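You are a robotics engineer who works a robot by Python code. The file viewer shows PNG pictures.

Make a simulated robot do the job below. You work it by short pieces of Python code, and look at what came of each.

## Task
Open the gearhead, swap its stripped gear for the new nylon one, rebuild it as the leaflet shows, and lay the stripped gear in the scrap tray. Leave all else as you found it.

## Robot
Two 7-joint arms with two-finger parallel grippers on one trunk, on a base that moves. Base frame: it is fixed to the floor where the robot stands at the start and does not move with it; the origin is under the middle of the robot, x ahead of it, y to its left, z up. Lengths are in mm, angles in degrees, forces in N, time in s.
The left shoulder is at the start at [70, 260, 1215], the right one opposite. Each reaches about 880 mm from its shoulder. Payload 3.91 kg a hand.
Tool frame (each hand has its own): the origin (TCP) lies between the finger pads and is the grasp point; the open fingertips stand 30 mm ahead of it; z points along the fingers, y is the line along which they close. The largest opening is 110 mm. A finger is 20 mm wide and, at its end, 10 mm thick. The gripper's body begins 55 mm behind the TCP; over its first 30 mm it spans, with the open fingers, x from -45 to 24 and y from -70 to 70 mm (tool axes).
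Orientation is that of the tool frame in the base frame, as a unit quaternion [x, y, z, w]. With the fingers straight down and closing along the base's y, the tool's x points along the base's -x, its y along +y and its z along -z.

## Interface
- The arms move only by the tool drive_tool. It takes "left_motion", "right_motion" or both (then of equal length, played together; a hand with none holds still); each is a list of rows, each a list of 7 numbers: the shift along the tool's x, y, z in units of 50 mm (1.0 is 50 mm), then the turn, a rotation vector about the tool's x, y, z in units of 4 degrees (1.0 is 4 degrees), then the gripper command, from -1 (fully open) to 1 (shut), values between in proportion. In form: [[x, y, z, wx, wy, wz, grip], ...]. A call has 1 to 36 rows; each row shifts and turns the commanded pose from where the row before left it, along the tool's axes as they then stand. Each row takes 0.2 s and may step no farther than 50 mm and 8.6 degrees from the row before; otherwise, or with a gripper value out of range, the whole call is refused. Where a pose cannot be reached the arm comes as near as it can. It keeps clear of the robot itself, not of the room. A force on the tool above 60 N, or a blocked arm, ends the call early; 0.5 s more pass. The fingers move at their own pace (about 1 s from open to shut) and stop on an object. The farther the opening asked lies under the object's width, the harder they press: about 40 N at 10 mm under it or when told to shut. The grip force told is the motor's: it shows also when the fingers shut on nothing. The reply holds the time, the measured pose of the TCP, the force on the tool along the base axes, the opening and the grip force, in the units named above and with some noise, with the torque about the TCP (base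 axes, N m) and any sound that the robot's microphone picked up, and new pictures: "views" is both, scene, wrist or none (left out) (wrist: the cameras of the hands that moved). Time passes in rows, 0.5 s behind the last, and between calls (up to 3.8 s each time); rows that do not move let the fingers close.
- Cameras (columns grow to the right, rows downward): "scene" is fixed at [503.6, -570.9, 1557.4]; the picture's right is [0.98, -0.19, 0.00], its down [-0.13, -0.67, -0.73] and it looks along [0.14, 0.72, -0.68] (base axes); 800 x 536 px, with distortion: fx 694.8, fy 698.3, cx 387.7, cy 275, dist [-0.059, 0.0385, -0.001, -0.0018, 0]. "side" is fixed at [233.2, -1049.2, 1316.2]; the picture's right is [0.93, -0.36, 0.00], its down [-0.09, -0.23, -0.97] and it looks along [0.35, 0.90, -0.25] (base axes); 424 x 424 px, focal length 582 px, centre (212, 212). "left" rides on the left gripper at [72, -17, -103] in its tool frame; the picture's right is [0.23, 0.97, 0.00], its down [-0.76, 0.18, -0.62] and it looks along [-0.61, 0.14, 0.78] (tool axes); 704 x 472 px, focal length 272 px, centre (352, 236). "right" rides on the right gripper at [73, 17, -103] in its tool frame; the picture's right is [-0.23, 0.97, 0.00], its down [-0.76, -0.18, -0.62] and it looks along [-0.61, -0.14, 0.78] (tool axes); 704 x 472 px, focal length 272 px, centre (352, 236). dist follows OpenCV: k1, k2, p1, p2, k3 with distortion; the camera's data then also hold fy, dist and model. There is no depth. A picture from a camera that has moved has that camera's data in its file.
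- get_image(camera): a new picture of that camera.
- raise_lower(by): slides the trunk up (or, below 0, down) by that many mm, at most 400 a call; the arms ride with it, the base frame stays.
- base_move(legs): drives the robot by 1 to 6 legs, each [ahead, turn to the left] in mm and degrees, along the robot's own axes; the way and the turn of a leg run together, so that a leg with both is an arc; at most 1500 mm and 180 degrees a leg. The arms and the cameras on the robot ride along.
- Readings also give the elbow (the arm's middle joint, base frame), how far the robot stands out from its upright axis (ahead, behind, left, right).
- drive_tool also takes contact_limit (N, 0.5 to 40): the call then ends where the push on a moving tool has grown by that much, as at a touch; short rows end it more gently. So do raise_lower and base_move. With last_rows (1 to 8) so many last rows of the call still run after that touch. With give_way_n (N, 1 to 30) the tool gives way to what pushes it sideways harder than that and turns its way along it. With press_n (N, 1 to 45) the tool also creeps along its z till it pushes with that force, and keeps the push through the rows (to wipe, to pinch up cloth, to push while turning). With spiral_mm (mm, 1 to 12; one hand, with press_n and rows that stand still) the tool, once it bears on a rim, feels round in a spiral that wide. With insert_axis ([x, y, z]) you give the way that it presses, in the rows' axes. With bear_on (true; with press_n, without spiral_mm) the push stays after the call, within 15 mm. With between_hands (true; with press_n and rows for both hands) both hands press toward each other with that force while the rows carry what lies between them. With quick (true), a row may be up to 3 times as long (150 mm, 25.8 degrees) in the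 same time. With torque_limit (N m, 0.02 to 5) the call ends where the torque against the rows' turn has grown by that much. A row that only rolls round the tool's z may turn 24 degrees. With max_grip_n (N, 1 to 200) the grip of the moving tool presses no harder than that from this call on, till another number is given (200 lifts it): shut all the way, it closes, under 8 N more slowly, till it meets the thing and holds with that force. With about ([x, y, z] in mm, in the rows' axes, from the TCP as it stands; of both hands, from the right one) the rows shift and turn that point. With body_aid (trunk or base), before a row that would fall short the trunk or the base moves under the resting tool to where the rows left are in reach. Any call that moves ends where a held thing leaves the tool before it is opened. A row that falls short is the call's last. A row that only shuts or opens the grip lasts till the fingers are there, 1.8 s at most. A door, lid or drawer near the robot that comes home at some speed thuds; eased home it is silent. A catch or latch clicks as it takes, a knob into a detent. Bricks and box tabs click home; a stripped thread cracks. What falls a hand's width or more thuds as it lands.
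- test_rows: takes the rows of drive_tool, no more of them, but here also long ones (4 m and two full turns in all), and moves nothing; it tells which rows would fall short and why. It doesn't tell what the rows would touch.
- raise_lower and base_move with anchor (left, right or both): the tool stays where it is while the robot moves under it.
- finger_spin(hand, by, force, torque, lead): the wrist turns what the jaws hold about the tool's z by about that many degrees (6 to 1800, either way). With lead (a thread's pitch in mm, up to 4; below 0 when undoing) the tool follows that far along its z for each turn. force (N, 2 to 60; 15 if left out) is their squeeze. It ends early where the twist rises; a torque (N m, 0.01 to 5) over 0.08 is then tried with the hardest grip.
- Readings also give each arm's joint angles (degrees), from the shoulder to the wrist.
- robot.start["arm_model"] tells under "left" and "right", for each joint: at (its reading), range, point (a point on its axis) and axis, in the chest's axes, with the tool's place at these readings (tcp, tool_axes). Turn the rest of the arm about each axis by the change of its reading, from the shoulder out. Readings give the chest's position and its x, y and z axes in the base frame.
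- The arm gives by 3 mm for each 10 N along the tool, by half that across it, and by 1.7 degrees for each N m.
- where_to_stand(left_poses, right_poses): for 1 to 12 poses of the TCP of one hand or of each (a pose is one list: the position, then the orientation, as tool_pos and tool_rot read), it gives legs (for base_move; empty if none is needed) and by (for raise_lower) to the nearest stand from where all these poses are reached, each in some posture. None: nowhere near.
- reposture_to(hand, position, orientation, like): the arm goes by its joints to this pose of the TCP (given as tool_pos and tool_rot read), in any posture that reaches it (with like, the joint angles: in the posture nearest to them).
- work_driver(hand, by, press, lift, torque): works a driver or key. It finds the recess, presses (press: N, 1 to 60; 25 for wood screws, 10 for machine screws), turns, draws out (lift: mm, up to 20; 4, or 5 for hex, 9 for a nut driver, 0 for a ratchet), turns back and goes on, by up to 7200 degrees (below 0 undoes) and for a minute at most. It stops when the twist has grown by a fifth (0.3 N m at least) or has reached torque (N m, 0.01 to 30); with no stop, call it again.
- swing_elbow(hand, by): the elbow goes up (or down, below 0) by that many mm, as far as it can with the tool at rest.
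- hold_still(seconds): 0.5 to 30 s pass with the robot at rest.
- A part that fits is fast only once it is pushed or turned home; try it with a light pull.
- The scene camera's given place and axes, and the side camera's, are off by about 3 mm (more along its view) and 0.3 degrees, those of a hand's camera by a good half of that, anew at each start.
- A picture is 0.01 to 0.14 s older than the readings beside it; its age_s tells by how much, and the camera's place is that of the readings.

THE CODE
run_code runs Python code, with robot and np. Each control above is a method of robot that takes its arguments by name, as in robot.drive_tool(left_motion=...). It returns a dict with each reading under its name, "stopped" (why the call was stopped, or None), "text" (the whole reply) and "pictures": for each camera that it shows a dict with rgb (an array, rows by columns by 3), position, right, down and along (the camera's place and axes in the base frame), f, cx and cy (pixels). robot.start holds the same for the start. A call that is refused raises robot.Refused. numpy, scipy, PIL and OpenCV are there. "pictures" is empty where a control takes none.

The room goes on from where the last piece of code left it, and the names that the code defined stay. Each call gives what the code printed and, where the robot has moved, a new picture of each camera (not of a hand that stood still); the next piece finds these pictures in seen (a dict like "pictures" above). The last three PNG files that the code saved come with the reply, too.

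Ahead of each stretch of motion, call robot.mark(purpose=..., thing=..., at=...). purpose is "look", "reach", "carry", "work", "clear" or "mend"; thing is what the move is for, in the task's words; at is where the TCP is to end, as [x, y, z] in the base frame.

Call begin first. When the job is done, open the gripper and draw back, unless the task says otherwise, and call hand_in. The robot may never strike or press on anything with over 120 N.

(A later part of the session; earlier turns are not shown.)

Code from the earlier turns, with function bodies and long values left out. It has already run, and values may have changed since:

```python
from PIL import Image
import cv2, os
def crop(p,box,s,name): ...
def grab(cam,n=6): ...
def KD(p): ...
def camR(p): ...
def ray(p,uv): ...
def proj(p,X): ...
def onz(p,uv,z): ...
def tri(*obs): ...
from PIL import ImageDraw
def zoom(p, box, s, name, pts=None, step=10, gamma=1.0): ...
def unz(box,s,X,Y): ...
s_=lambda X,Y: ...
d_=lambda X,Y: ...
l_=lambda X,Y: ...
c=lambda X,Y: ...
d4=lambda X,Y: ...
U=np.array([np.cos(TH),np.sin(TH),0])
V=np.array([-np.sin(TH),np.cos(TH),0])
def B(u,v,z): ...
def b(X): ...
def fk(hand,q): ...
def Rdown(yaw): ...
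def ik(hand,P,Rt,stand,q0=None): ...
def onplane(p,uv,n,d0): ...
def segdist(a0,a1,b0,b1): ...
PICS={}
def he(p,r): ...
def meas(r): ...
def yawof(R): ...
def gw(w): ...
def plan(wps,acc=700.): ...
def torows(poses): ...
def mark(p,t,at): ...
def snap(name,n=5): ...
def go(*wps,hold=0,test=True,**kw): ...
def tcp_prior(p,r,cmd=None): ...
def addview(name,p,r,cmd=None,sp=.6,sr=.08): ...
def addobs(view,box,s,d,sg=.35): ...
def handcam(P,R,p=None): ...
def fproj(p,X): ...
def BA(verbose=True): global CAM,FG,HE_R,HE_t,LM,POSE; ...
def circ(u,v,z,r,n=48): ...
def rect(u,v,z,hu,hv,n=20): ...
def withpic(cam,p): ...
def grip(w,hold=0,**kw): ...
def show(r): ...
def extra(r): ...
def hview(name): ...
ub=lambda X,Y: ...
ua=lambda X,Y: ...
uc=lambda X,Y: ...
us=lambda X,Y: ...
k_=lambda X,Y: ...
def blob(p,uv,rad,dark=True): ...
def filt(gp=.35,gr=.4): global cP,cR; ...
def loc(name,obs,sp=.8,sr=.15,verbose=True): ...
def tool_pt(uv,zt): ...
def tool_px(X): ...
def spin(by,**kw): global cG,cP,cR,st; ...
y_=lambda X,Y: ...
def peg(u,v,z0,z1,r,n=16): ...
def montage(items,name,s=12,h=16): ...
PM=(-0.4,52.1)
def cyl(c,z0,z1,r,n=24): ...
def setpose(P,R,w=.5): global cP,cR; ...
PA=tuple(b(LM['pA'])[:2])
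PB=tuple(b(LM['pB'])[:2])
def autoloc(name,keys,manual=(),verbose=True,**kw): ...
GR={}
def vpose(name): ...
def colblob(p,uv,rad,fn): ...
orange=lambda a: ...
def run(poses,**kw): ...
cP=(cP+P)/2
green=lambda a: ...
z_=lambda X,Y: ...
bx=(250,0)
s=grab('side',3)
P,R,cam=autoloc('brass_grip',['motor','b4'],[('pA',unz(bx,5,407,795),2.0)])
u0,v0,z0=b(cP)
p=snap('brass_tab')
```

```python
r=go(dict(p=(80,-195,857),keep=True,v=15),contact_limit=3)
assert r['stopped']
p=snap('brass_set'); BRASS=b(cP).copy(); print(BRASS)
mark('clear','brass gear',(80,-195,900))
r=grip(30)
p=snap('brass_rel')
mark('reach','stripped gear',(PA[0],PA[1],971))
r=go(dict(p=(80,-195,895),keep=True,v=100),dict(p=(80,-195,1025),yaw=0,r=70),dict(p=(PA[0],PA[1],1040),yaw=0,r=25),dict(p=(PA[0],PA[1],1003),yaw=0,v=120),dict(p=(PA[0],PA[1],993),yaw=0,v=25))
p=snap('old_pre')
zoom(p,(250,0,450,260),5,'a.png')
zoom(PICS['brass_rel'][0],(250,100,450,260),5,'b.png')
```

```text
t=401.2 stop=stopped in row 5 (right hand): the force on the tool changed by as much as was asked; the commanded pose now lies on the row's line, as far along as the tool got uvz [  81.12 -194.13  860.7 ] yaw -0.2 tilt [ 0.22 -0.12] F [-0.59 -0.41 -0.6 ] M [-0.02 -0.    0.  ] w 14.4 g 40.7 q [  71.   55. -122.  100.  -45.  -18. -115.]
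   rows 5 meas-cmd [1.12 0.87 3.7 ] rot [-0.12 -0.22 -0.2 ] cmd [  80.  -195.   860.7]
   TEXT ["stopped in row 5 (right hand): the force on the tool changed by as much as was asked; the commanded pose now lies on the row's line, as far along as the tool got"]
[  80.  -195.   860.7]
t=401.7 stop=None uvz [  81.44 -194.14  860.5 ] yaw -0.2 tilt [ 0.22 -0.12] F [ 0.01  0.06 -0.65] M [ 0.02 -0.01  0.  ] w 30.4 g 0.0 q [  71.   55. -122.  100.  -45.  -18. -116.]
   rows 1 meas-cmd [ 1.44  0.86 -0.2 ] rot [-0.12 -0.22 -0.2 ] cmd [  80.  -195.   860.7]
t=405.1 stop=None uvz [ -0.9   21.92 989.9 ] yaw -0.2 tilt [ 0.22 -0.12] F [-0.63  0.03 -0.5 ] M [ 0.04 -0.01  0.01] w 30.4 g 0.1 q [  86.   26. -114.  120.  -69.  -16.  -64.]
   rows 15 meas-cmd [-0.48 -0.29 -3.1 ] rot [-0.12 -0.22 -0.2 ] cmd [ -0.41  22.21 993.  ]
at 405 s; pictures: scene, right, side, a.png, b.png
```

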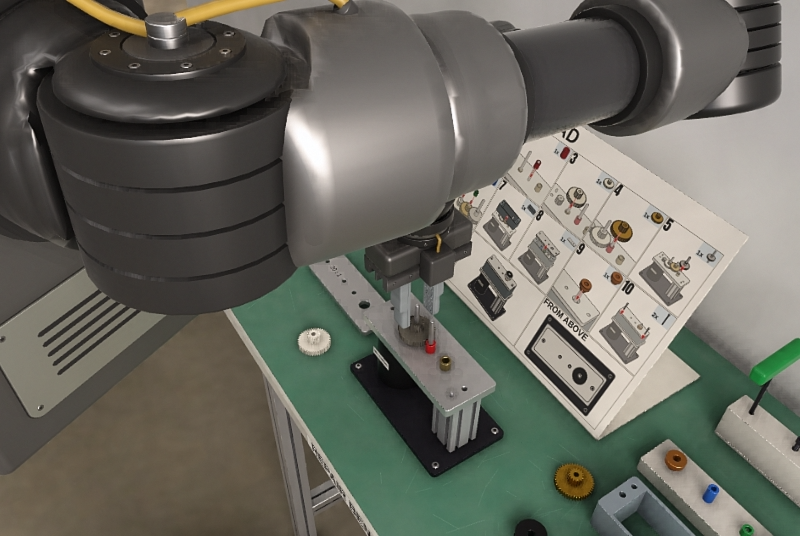

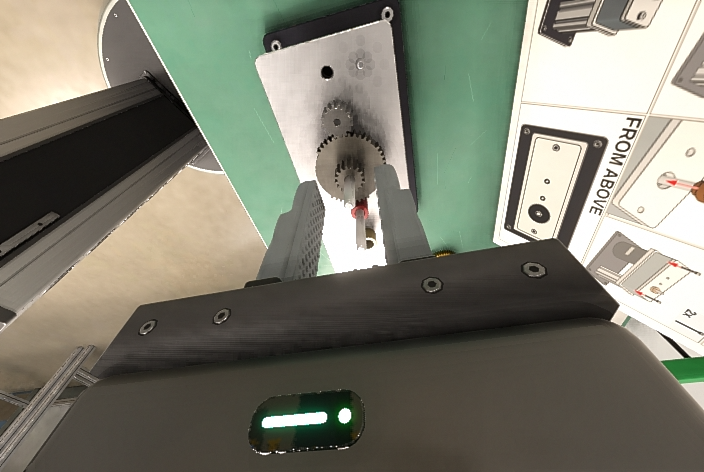

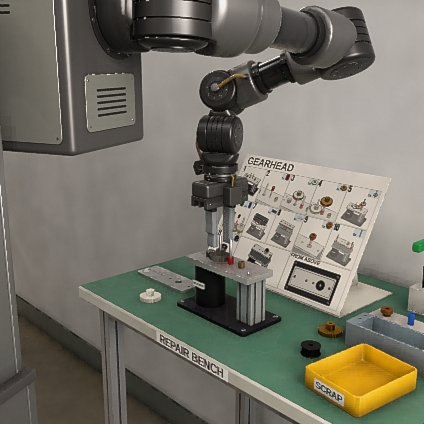

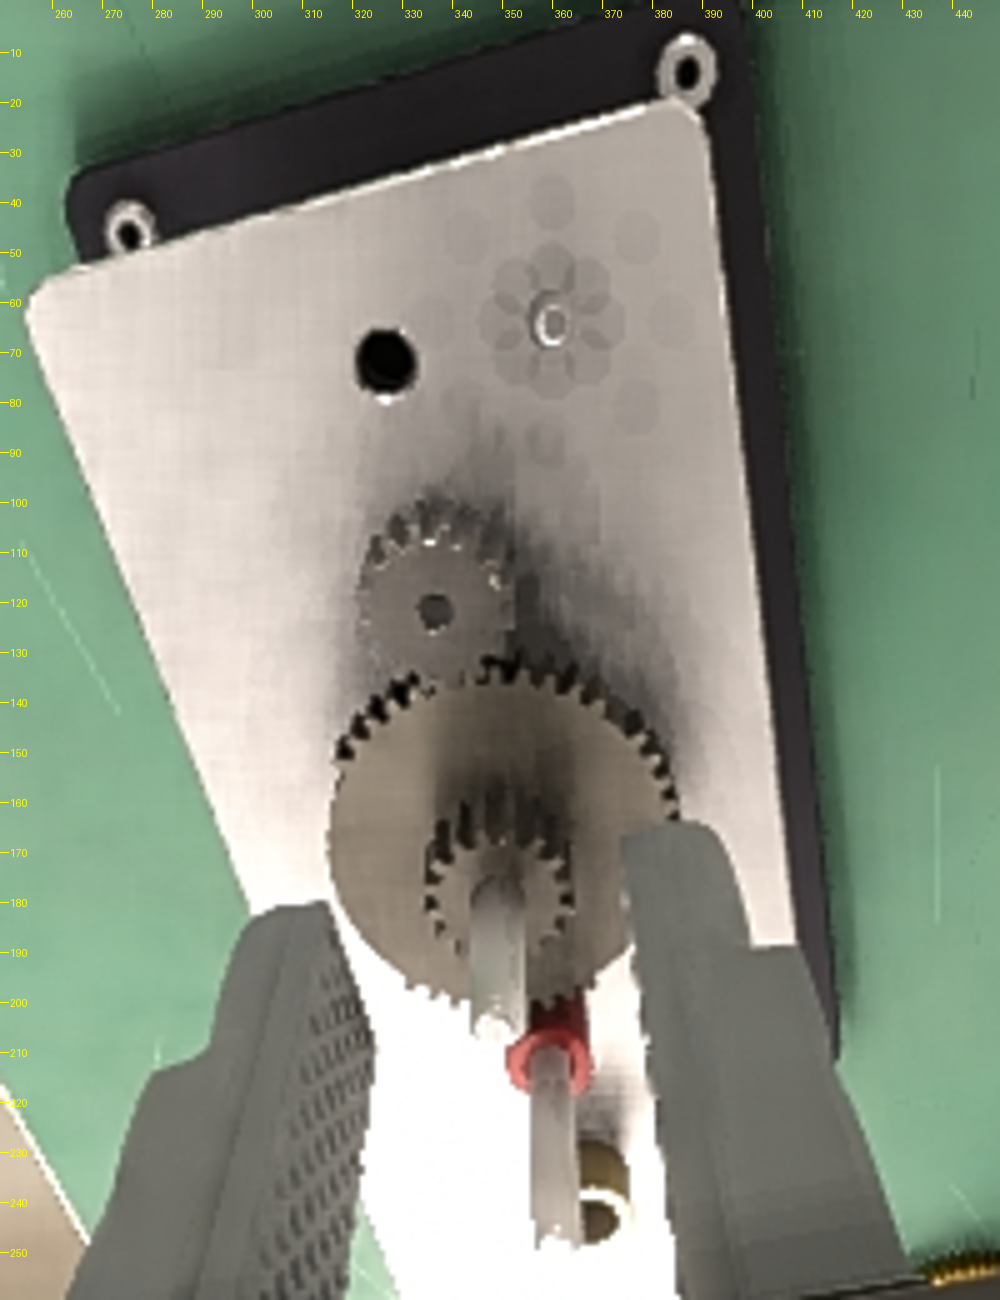

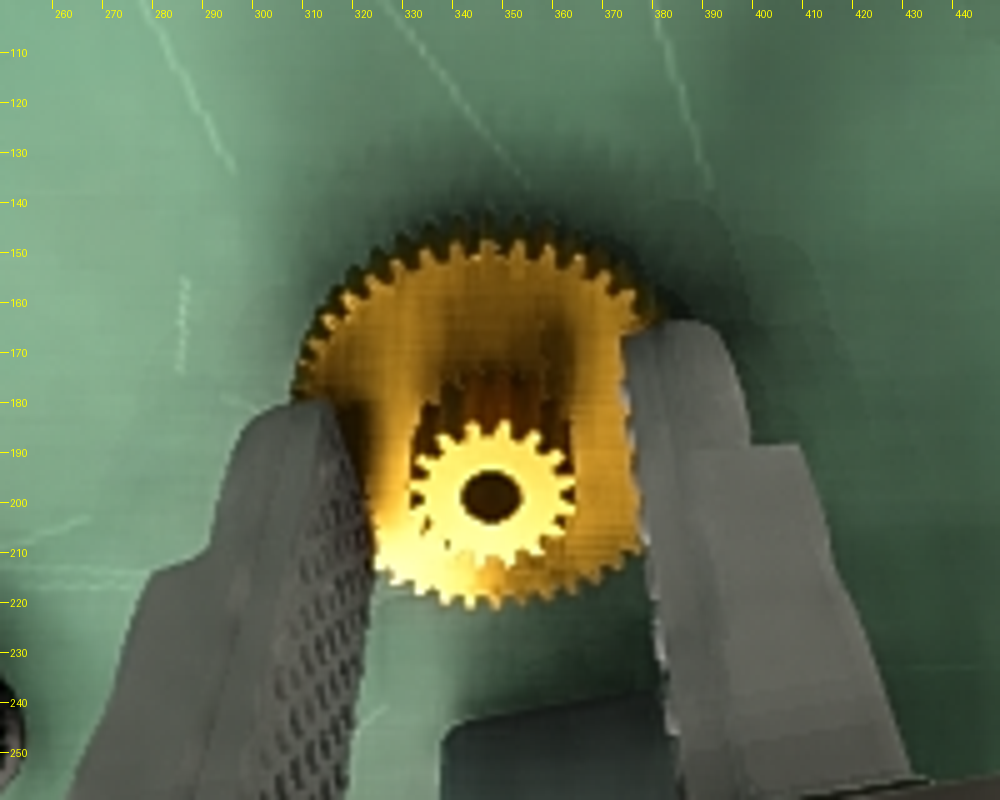

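```python
P,R,cam=autoloc('old_pre',['T1','motor','b1','b4'],[])
setpose(P,R)
r=go(dict(p=(PA[0],PA[1],980),yaw=0,v=60),dict(p=(PA[0],PA[1],971),yaw=0,v=25),contact_limit=4)
p=snap('old_low')
P,R,cam=autoloc('old_low',['T1','motor','b1','b4'],[])
zoom(p,(250,0,450,260),5,'a.png',pts=np.vstack([fproj(cam,LM[k]) for k in ['pA','pB','motor']]))
s=grab('side',3); zoom(s,(200,215,275,285),12,'b.png')
```

```text
loc [ -1.35  21.95 990.31] yaw -0.24 tilt [ 0.18 -0.08] prior [ -1.07  22.17 989.93] res [-0.1 -0.1  0.3  0.5 -0.4 -0.4  0.   0.2]
t=406.4 stop=None uvz [  0.9   21.87 973.7 ] yaw -0.2 tilt [ 0.22 -0.12] F [0.07 0.72 0.1 ] M [-0.01  0.01  0.02] w 30.4 g 0.0 q [  83.   26. -115.  117.  -68.  -18.  -67.]
   rows 4 meas-cmd [ 1.32 -0.35  2.7 ] rot [-0.12 -0.22 -0.2 ] cmd [ -0.41  22.21 971.  ]
loc [  0.97  22.78 973.31] yaw -0.23 tilt [ 0.15 -0.12] prior [  0.73  21.93 973.93] res [ 0.1 -0.1  0.3 -0.3 -0.  -0.5 -0.6  0.5]
at 406 s; pictures: scene, right, side, a.png, b.png
```

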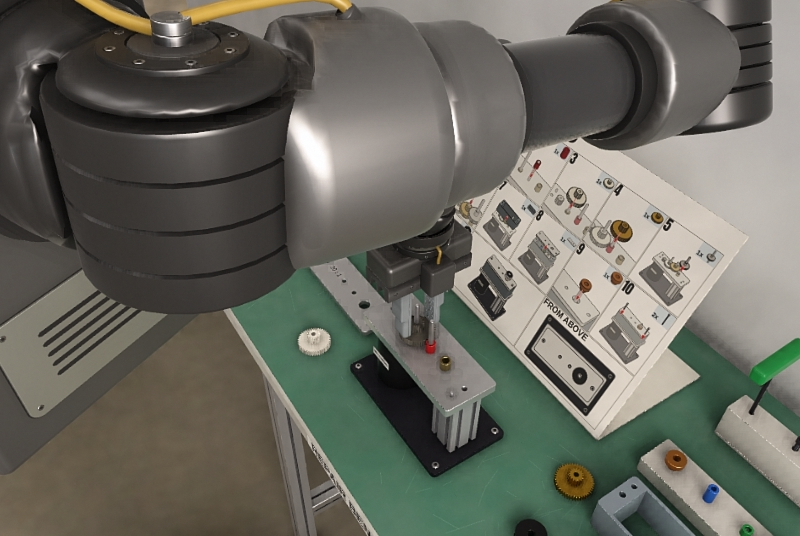

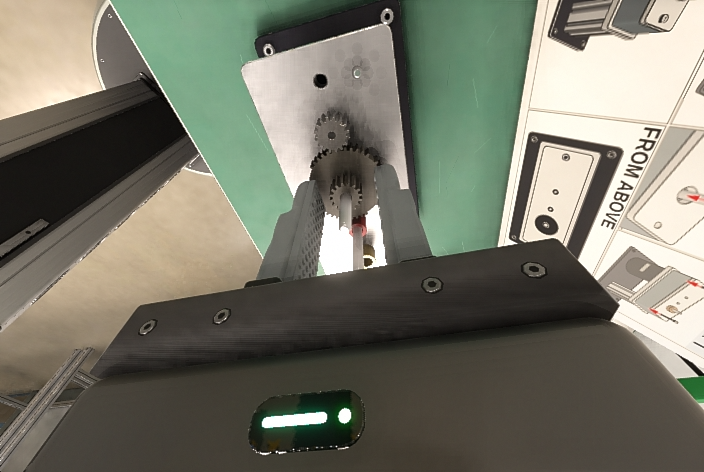

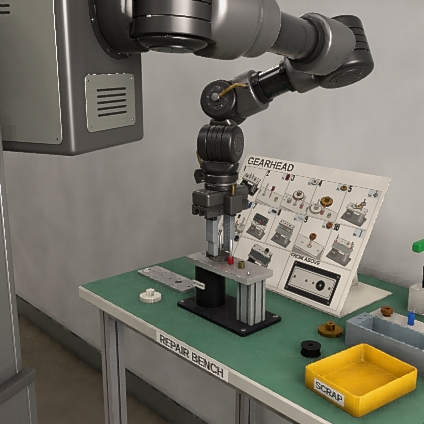

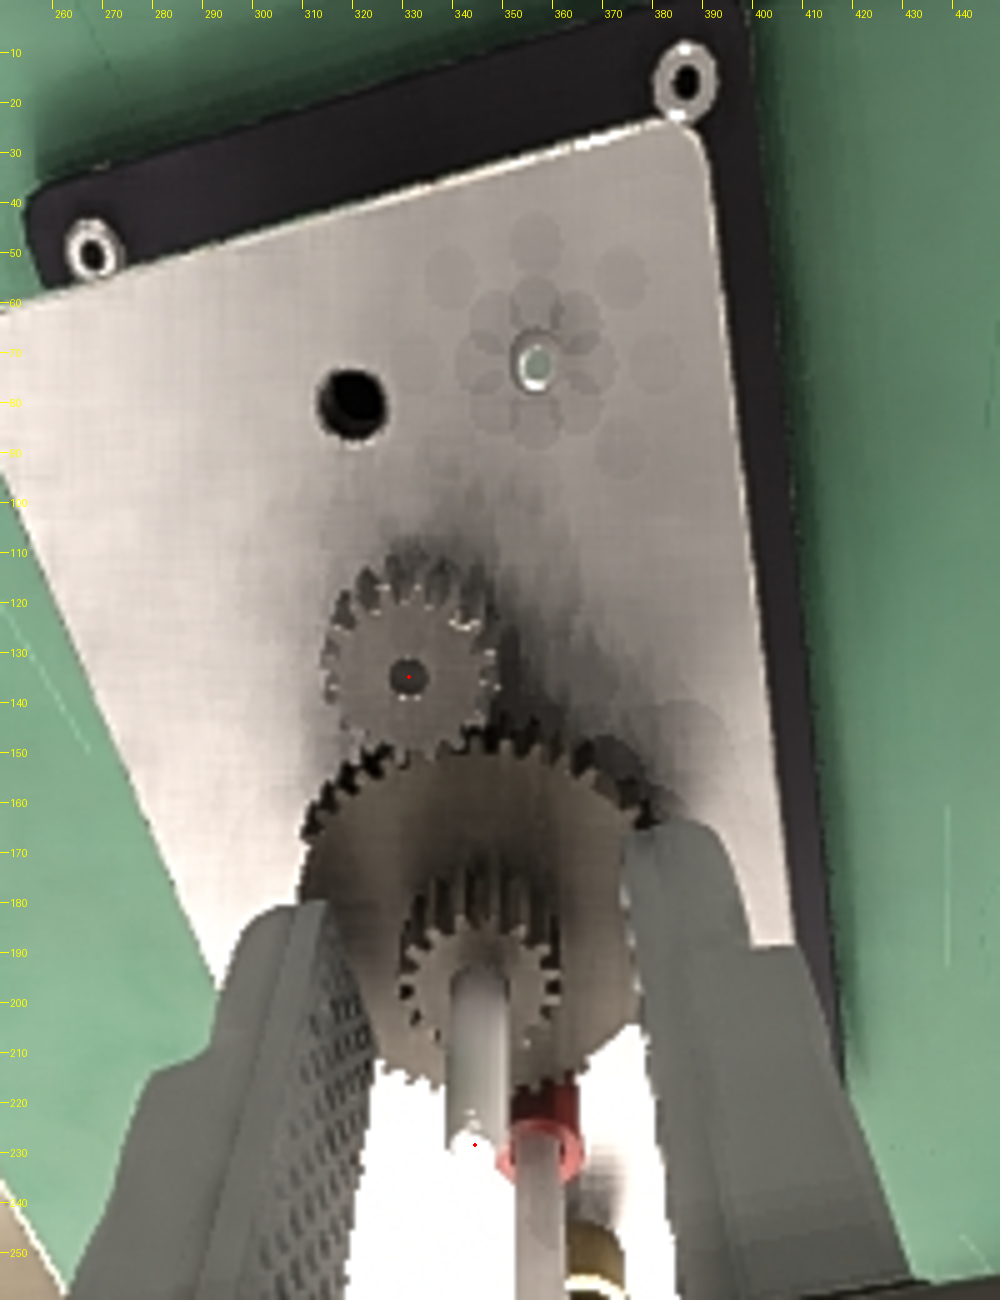

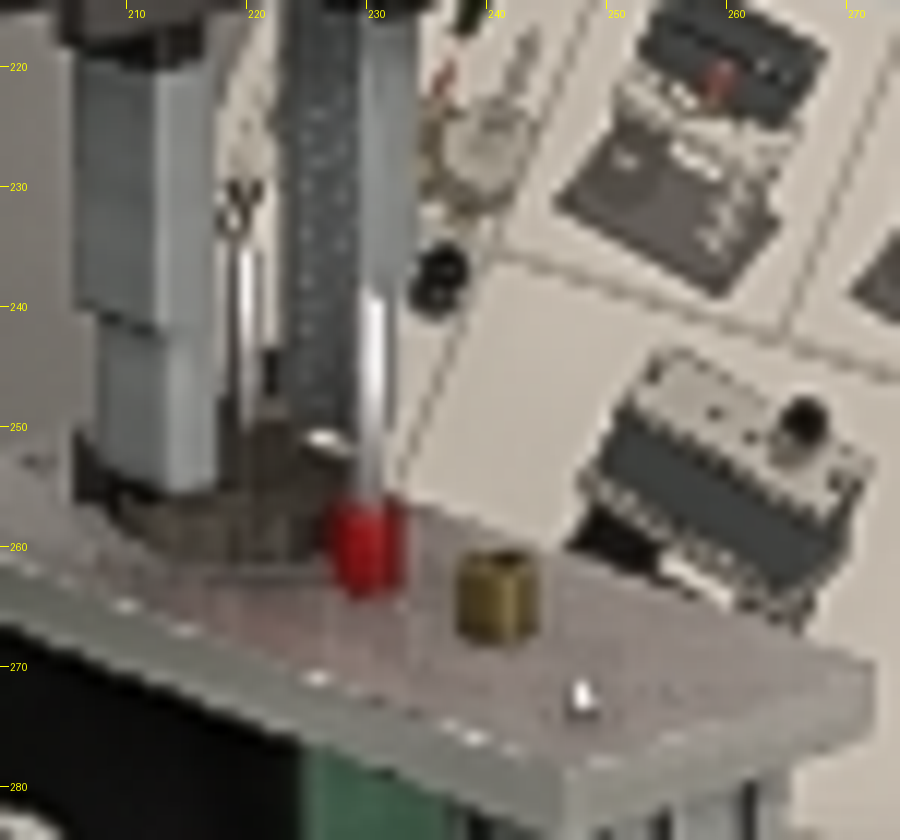

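```python
P[2]=P[2]+0.2
setpose(P,R)
r=go(dict(p=(PA[0]+.2,PA[1]+.1,971),yaw=0,v=25,w=22))
r=grip(0,max_grip_n=200)
p=snap('old_grip')
P,R,cam=autoloc('old_grip',['T1','motor','b1','b4'],[])
zoom(p,(250,0,450,260),5,'a.png',pts=np.vstack([fproj(cam,LM[k]) for k in ['pA','pB','motor']]))
```

```text
t=407.1 stop=None uvz [  0.82  22.76 969.8 ] yaw 0.2 tilt [0.25 0.04] F [ 0.53  0.54 -0.4 ] M [-0.05 -0.   -0.06] w 22.2 g 0.0 q [  83.   26. -115.  117.  -68.  -18.  -67.]
   rows 1 meas-cmd [ 1.04  0.44 -1.2 ] rot [ 0.03 -0.25  0.21] cmd [ -0.21  22.31 971.  ]
t=407.9 stop=None uvz [  0.82  22.76 969.7 ] yaw 0.3 tilt [-0.22  0.12] F [-0.5   0.21  0.08] M [-0.02  0.03  0.02] w 14.1 g 40.1 q [  83.   26. -115.  117.  -67.  -18.  -68.]
   rows 1 meas-cmd [ 1.04  0.44 -1.3 ] rot [0.12 0.22 0.3 ] cmd [ -0.21  22.31 971.  ]
loc [ -0.13  22.59 969.63] yaw 0.29 tilt [-0.29  0.18] prior [  0.16  22.91 969.74] res [ 0.2  0.1  0.  -0.1 -0.2 -0.5 -0.4  0.3]
at 408 s; pictures: scene, right, side, a.png
```

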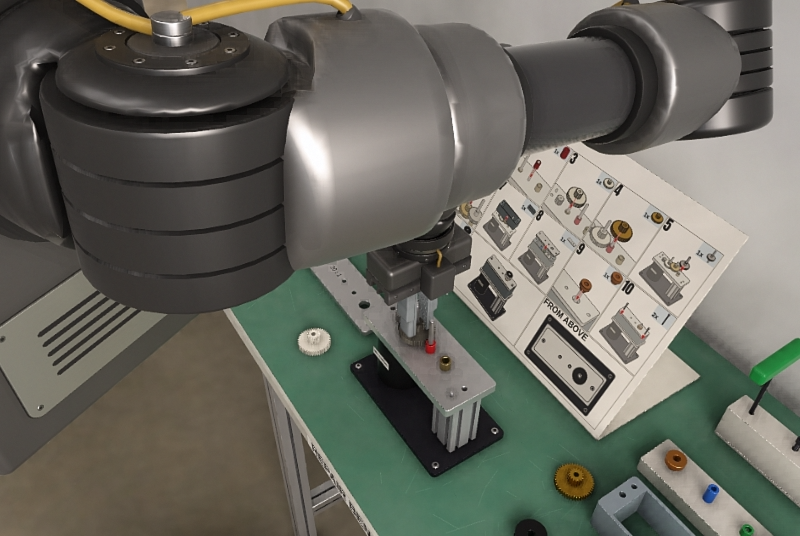

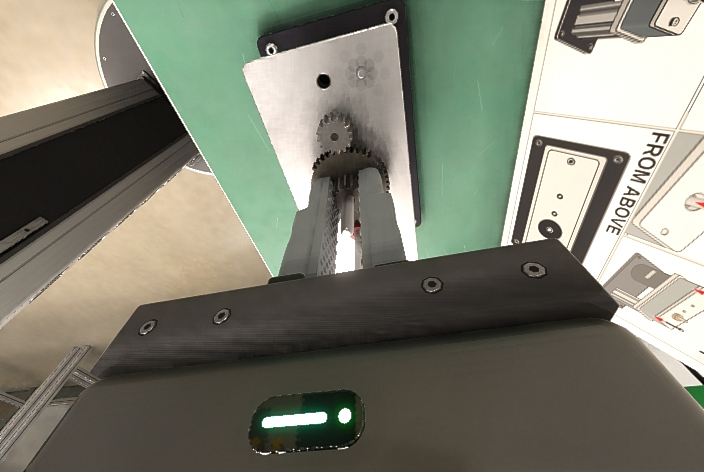

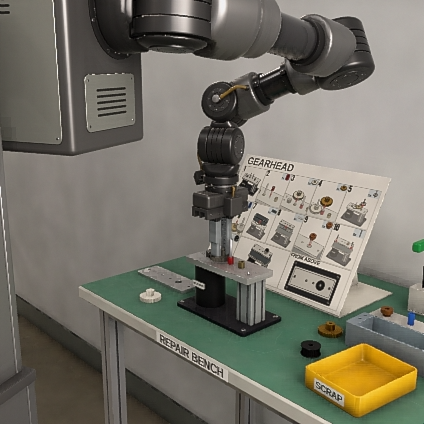

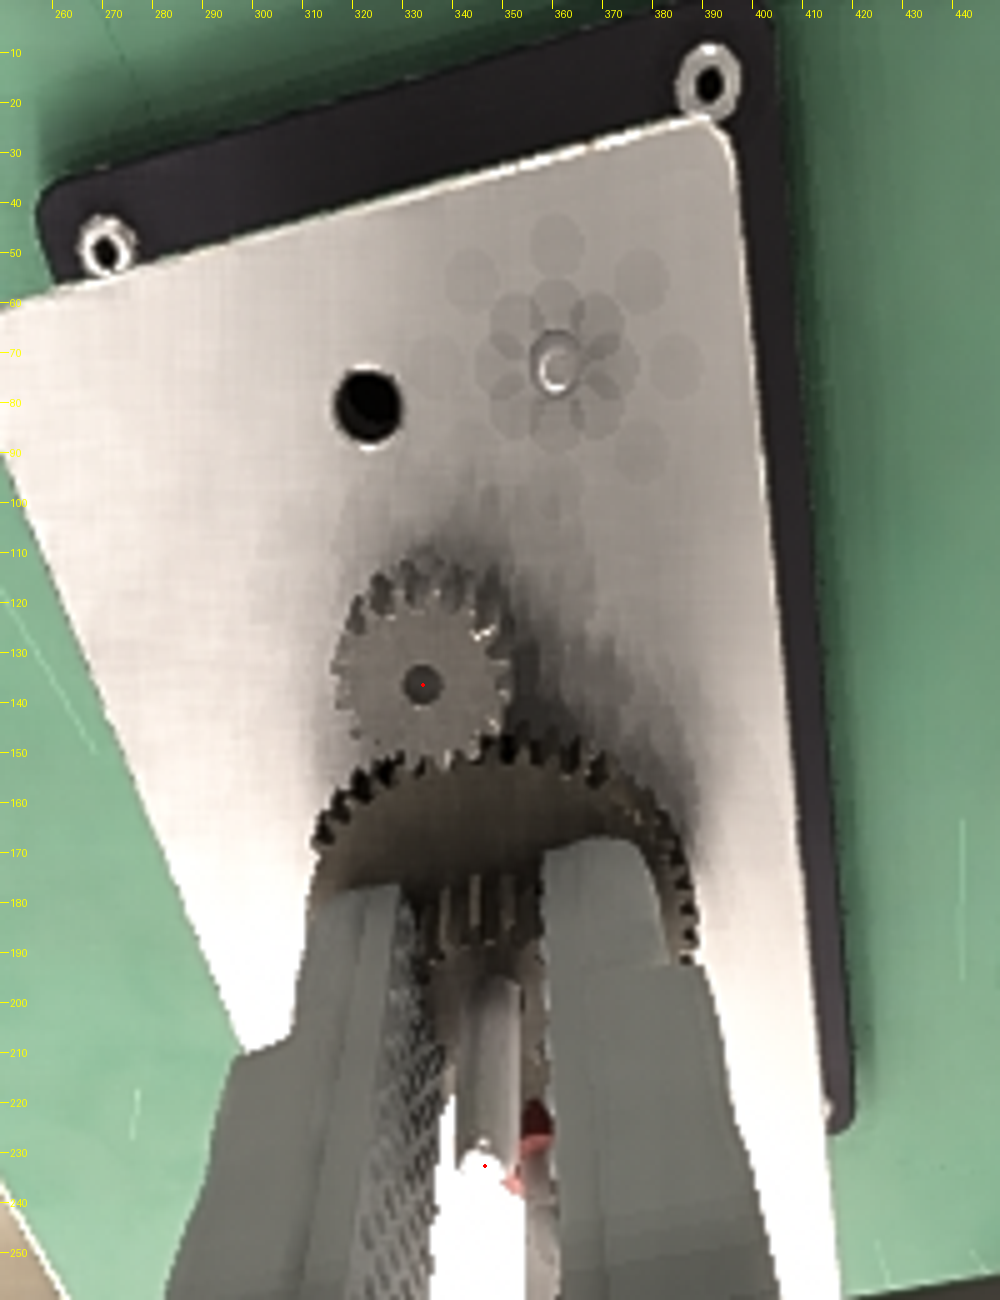

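```python
GR['old']=(P.copy(),R.copy()); setpose(P,R)
u0,v0,z0=b(cP)
mark('carry','stripped gear',(-45,-345,862))
r=go(dict(p=(u0,v0,z0+51),keep=True,v=55),dict(p=(u0,v0,1050),keep=True,r=18,v=150),dict(p=(-45,-345,1030),yaw=0,r=90),dict(p=(-45,-345,885),yaw=0),dict(p=(-45,-345,874),yaw=0,v=30))
p=snap('old_tray')
```

```text
t=412.3 stop=None uvz [ -44.48 -345.33  874.3 ] yaw 0.5 tilt [0.09 0.07] F [ 0.3   0.21 -0.8 ] M [-0.01 -0.03  0.01] w 14.1 g 39.8 q [  61.   82. -124.  115.  -30.  -26. -137.]
   rows 20 meas-cmd [ 0.52 -0.33  0.3 ] rot [ 0.06 -0.09  0.46] cmd [ -45. -345.  874.]
at 412 s; pictures: scene, right, side
```

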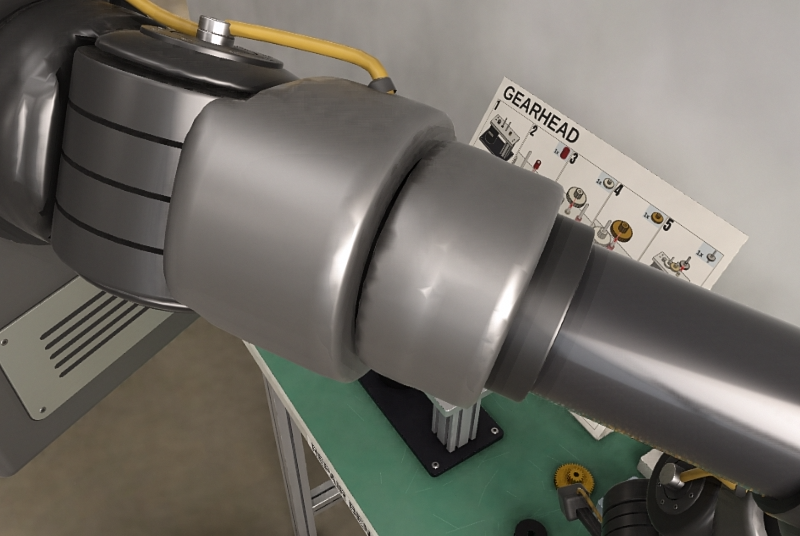

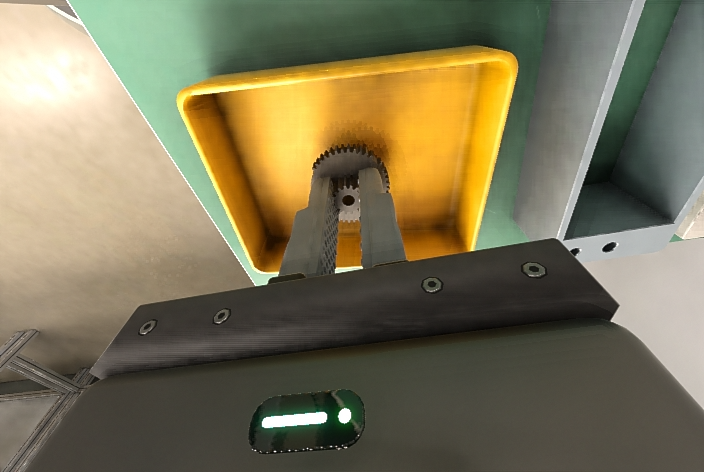

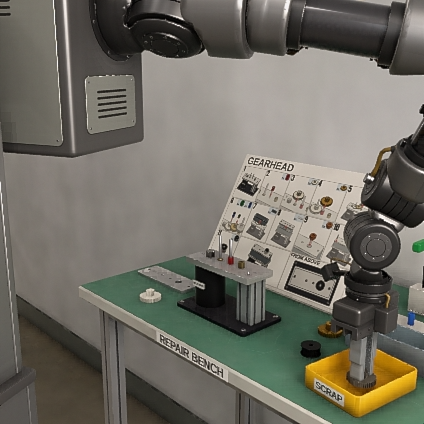

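```python
r=go(dict(p=(-45,-345,856),keep=True,v=18),contact_limit=3)
assert r['stopped']
mark('clear','stripped gear',(-45,-345,910))
r=grip(30)
p=snap('old_rel',2); Image.fromarray(p['rgb']).save('c.png')
NY=b(LM['gear']); print(NY)
mark('reach','new nylon gear',(NY[0],NY[1],861))
r=go(dict(p=(-45,-345,900),keep=True,v=110),dict(p=(-45,-345,1020),yaw=0,r=90),dict(p=(NY[0],NY[1],1030),yaw=0,r=45),dict(p=(NY[0],NY[1],892),yaw=0),dict(p=(NY[0],NY[1],882),yaw=0,v=25),hold=1)
p=snap('ny_pre')
zoom(p,(280,110,420,240),7,'a.png',gamma=2)
```

```text
t=414.0 stop=stopped in row 6 (right hand): the force on the tool changed by as much as was asked; the commanded pose now lies on the row's line, as far along as the tool got uvz [ -43.97 -345.96  863.5 ] yaw 0.5 tilt [0.09 0.07] F [ 0.56 -0.22  1.3 ] M [0.   0.03 0.03] w 14.1 g 40.6 q [  59.   80. -124.  113.  -28.  -26. -137.]
   rows 6 meas-cmd [ 1.03 -0.96  7.5 ] rot [ 0.06 -0.09  0.46] cmd [ -45.  -345.   863.5]
   TEXT ["stopped in row 6 (right hand): the force on the tool changed by as much as was asked; the commanded pose now lies on the row's line, as far along as the tool got"]
t=414.8 stop=None uvz [ -43.97 -345.96  863.4 ] yaw 0.5 tilt [0.09 0.07] F [0.16 0.08 0.06] M [-0.04  0.01  0.04] w 29.8 g 0.1 q [  59.   80. -124.  113.  -28.  -26. -137.]
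   rows 1 meas-cmd [ 1.03 -0.96 -0.1 ] rot [ 0.06 -0.09  0.46] cmd [ -45.  -345.   863.5]
[-73.22 164.3  840.  ]
TEST: right hand would fall short: row 9, 10, 11, 12, 13, 14, 15, 16, 17, 18, 19, 20, 21, 22 (row 9: joint 1, 2, 4 at its end (1 is at the shoulder); short by 46.0 mm and 0.0 degrees; another posture of the arm reaches the last pose; with body_aid the robot looks for a place from which the rows are in reach)
Traceback (most recent call last):
  File "code90", line 8, in <module>
    r=go(dict(p=(-45,-345,900),keep=True,v=110),dict(p=(-45,-345,1020),yaw=0,r=90),dict(p=(NY[0],NY[1],1030),yaw=0,r=45),dict(p=(NY[0],NY[1],892),yaw=0),dict(p=(NY[0],NY[1],882),yaw=0,v=25),hold=1)
  File "code13", line 6, in go
    if 'every row is in reach' not in t['text']: print('TEST:',t['text']); raise RuntimeError('rows fall short')
                                                                           ^^^^^^^^^^^^^^^^^^^^^^^^^^^^^^^^^^^^^
RuntimeError: rows fall short
at 415 s; pictures: scene, right, side, c.png
```

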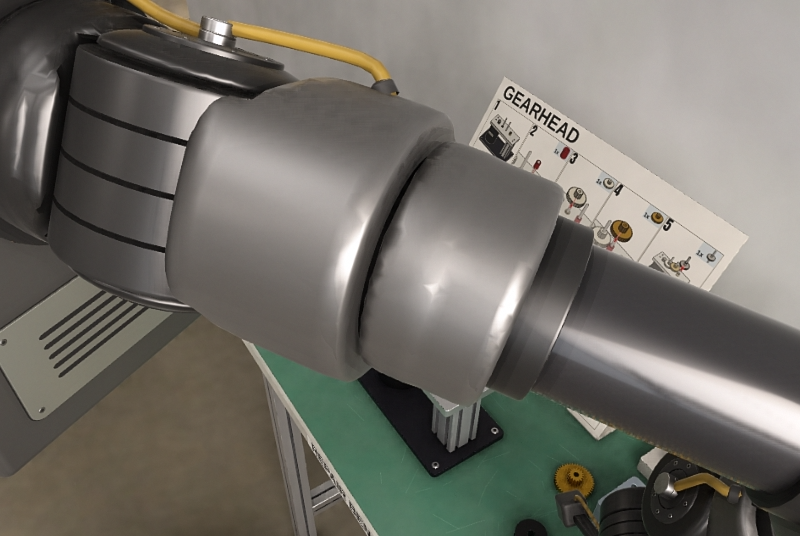

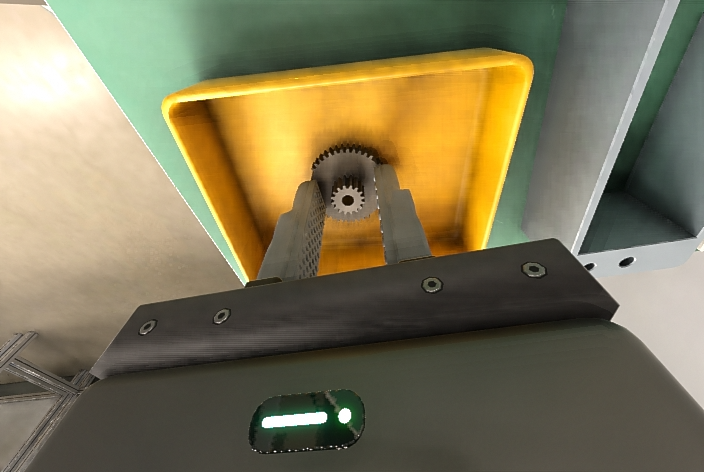

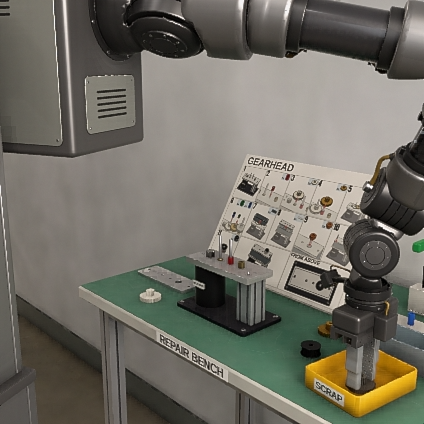

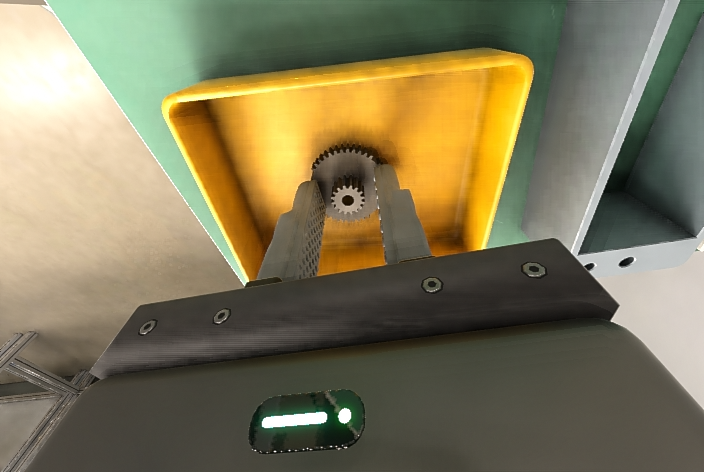

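```python
def test(*wps):
    poses=plan(list(wps)); t=robot.test_rows(right_motion=torows(poses)); print(len(poses),t['text'][:330])
for um,zm,z2 in [(0,1025,1020),(10,1025,1000),(30,1025,1000),(-10,1020,980)]:
    print(um,zm,z2)
    test(dict(p=(-45,-345,900),keep=True,v=110),dict(p=(-45,-345,930),yaw=0,r=25),dict(p=(um,-140,zm),yaw=0,r=80),dict(p=(um,90,zm),yaw=0,r=60),dict(p=(NY[0],NY[1],z2-50),yaw=0,r=45),dict(p=(NY[0],NY[1],892),yaw=0),dict(p=(NY[0],NY[1],862),yaw=0,v=25))
print(robot.start['arm_model']['right'])
```

```text
0 1025 1020
26 every row is in reach
10 1025 1000
26 every row is in reach
30 1025 1000
26 every row is in reach
-10 1020 980
26 every row is in reach
{'at': [121.93, 26.16, -83.88, 136.03, -81.74, 34.09, -155.98], 'range': [[-66.0, 170.0], [-23.0, 147.0], [-147.0, 147.0], [2.0, 144.0], [-84.0, 84.0], [-115.0, 115.0], [-172.0, 172.0]], 'point': [[69.8, -187.8, 0.1], [69.8, -260.1, 0.1], [156.2, -310.2, 54.0], [367.8, -399.3, 189.8], [314.8, -171.4, 179.8], [354.6, -153.7, 115.7], [354.7, -153.6, 60.7]], 'axis': [[0.0, -1.0, 0.0], [0.5291, 0.0, -0.8486], [0.7617, -0.4409, 0.4749], [-0.5659, -0.0957, 0.8189], [0.7559, 0.3362, 0.5617], [-0.407, 0.9134, 0.001], [0.0009, 0.0015, -1.0]], 'slides': [False, False, False, False, False, False, False], 'tcp': [354.8, -153.4, -74.3], 'tool_axes': [[-1.0, 0.0, -0.0009], [0.0, 1.0, 0.0015], [0.0009, 0.0015, -1.0]]}
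at 415 s; pictures: scene, side
```

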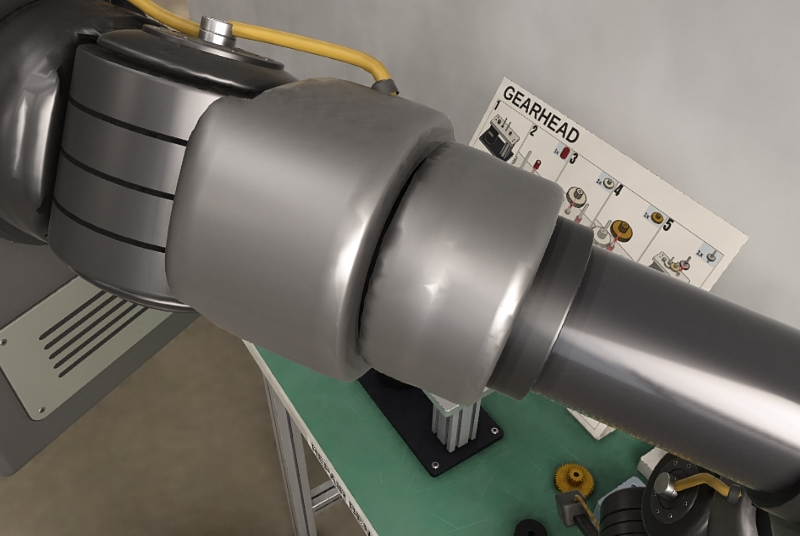

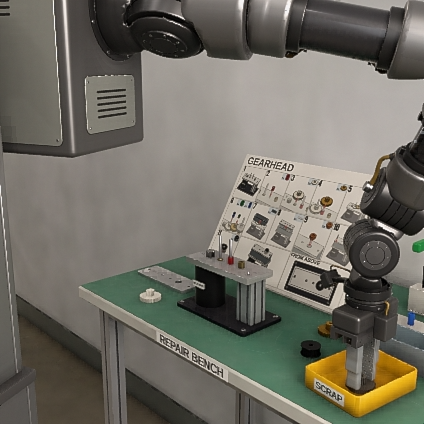

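```python
mark('reach','new nylon gear',(NY[0],NY[1],861))
r=go(dict(p=(-45,-345,900),keep=True,v=110),dict(p=(-45,-345,935),yaw=0,r=25),dict(p=(10,-140,1030),yaw=0,r=80),dict(p=(10,90,1030),yaw=0,r=55),dict(p=(NY[0],NY[1],960),yaw=0,r=45),dict(p=(NY[0],NY[1],892),yaw=0),dict(p=(NY[0],NY[1],882),yaw=0,v=25),hold=1)
p=snap('ny_pre')
zoom(p,(280,110,420,240),7,'a.png',gamma=2)
```

```text
t=419.6 stop=None uvz [-75.11 163.02 879.2 ] yaw 0.5 tilt [-0.07  0.09] F [-0.41  0.05 -0.7 ] M [ 0.02 -0.01  0.01] w 29.8 g 0.1 q [  72.    0. -116.   92.  -64.  -19.  -65.]
   rows 23 meas-cmd [-1.89 -1.28 -2.8 ] rot [0.09 0.06 0.46] cmd [-73.22 164.3  882.  ]
at 420 s; pictures: scene, right, side, a.png
```

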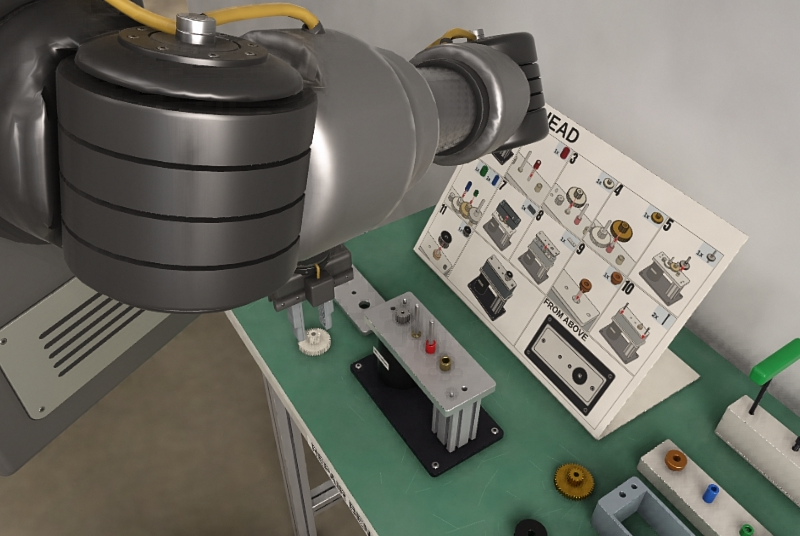

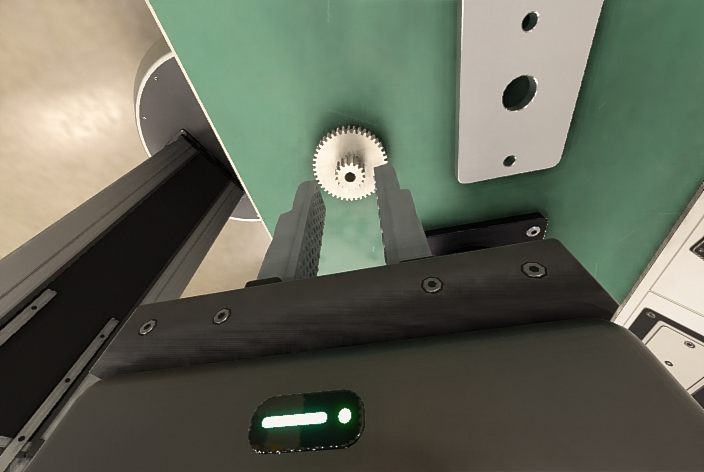

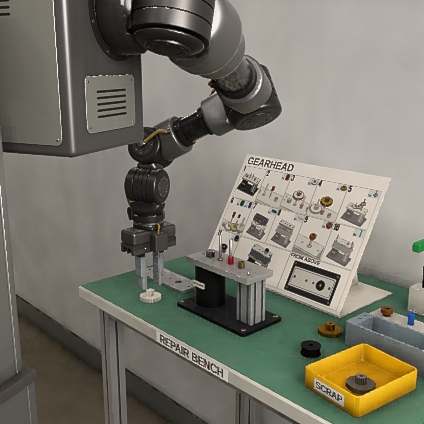

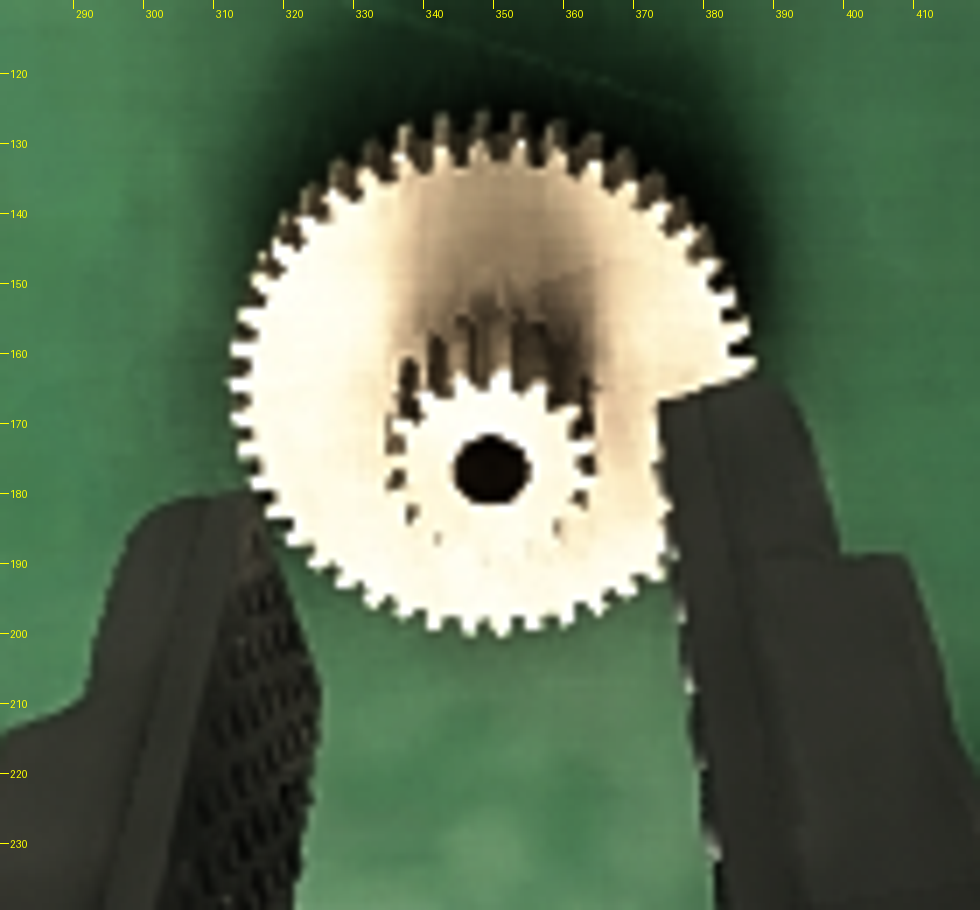

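```python
from scipy.ndimage import map_coordinates
def unwrap(p,cam,c,z,r0,r1,name=None,ch=None):
    g=p['rgb'].astype(float); g=g.mean(2) if ch is None else g[...,ch]
    th=np.radians(np.arange(0,360,.5)); rs=np.linspace(r0,r1,9); out=[]
    for r_ in rs:
        X=np.array([B(c[0]+r_*np.cos(t),c[1]+r_*np.sin(t),z) for t in th]); q=fproj(cam,X)
        out.append(map_coordinates(g,[q[:,1],q[:,0]],order=3))
    return th,np.array(out)
def topview(p,cam,c,z,half,name,s=14,gamma=1.,marks=()):
    n=int(2*half*s); a=(np.arange(n)+.5)/s-half
    uu,vv=np.meshgrid(a,-a)
    X=B(c[0],c[1],z)[None]+uu.reshape(-1,1)*U+vv.reshape(-1,1)*V; q=fproj(cam,X)
    im=cv2.remap(p['rgb'],q[:,0].reshape(n,n).astype(np.float32),q[:,1].reshape(n,n).astype(np.float32),cv2.INTER_CUBIC)
    im=Image.fromarray((255*(im/255.)**gamma).astype(np.uint8)); d=ImageDraw.Draw(im)
    for (mu,mv) in marks:
        x=(mu-c[0]+half)*s;y=(half-(mv-c[1]))*s; d.ellipse([x-2,y-2,x+2,y+2],fill=(255,0,0))
    if name: im.save(name)
    return im
def phase(p,cam,c,z,r0,r1,N,a0,a1,sign=1,ch=None):
    th,o=unwrap(p,cam,c,z,r0,r1,ch=ch); s=o.mean(0); k=int(round(720/N))
    s=s-np.convolve(np.r_[s[-k:],s,s[:k]],np.ones(k)/k,'same')[k:-k]
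    d=(np.degrees(th)-a0)%360; w=np.where(d<=(a1-a0),np.sin(np.pi*d/(a1-a0))**.7,0) if False else np.where(d<=(a1-a0),np.abs(np.sin(np.pi*d/(a1-a0)))**.7,0)
    zc=(w*s*sign*np.exp(1j*N*th)).sum()/w.sum()
    return round((np.degrees(np.angle(zc))/N)%(360/N),2),round(abs(zc),1)
def teeth(c,r,N,ph): return [(c[0]+r*np.cos(np.radians(ph+k*360/N)),c[1]+r*np.sin(np.radians(ph+k*360/N))) for k in range(N)]
p=PICS['ny_pre'][0]; P,R=vpose('ny_pre'); cam=handcam(P,R,p); print(b(P))
q=blob(p,(349.3,176.3),7.5); 
for z in (837,838,839,840): print(z,b(onz(cam,q,z)))
c=b(onz(cam,q,839))
for N in (42,43,44,45,46): print(N,phase(p,cam,c,827.5,21.3,22.7,N,-20+180,160+180))
for a in [(40,140),(140,220),(220,300)]: print(a,phase(p,cam,c,827.5,21.3,22.7,44,*a))
print('pinion',phase(p,cam,c,839,7.3,8.7,16,0,180))
phw=phase(p,cam,c,827.5,21.3,22.7,44,40,300)[0]; php=phase(p,cam,c,839,7.3,8.7,16,0,180)[0]
topview(p,cam,c,827.5,27,'a.png',gamma=2,marks=teeth(c,23,44,phw))
# motor pinion
Pm,Rm,camm=autoloc('brass_grip',['motor','b4'],[('pA',unz(bx,5,407,795),.3)])
pm=PICS['brass_grip'][0]
print('motor',phase(pm,camm,PM,939.5,7.3,8.7,16,-40,140))
Pm2,Rm2,camm2=autoloc('old_grip',['T1','motor','b1','b4'],[]); pm2=PICS['old_grip'][0]
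print('motor',phase(pm2,camm2,PM,939.5,7.3,8.7,16,0,180))
phm=phase(pm,camm,PM,939.5,7.3,8.7,16,-40,140)[0]
topview(pm,camm,PM,939.5,14,'b.png',s=25,marks=teeth(PM,9,16,phm))
topview(pm2,camm2,PM,939.5,14,'c.png',s=25,marks=teeth(PM,9,16,phm))
```

```text
[-74.5  162.96 879.5 ]
837 [-73.47 163.87 837.  ]
838 [-73.35 164.35 838.  ]
839 [-73.24 164.83 839.  ]
840 [-73.12 165.31 840.  ]
42 (np.float64(3.23), np.float64(14.0))
43 (np.float64(0.35), np.float64(27.0))
44 (np.float64(5.75), np.float64(29.0))
45 (np.float64(2.92), np.float64(21.0))
46 (np.float64(0.23), np.float64(6.9))
(40, 140) (np.float64(6.02), np.float64(35.7))
(140, 220) (np.float64(5.56), np.float64(39.8))
(220, 300) (np.float64(5.87), np.float64(30.3))
pinion (np.float64(4.26), np.float64(37.4))
loc [ -0.81  -7.67 980.58] yaw -0.14 tilt [-0.06 -0.06] prior [ -0.74  -7.13 980.97] res [-0.  -0.3  0.1  0.5]
motor (np.float64(0.29), np.float64(18.3))
loc [ -0.13  22.59 969.63] yaw 0.29 tilt [-0.29  0.18] prior [  0.16  22.91 969.74] res [ 0.2  0.1  0.  -0.1 -0.2 -0.5 -0.4  0.3]
motor (np.float64(0.67), np.float64(9.2))
at 420 s; pictures: a.png, b.png, c.png
```

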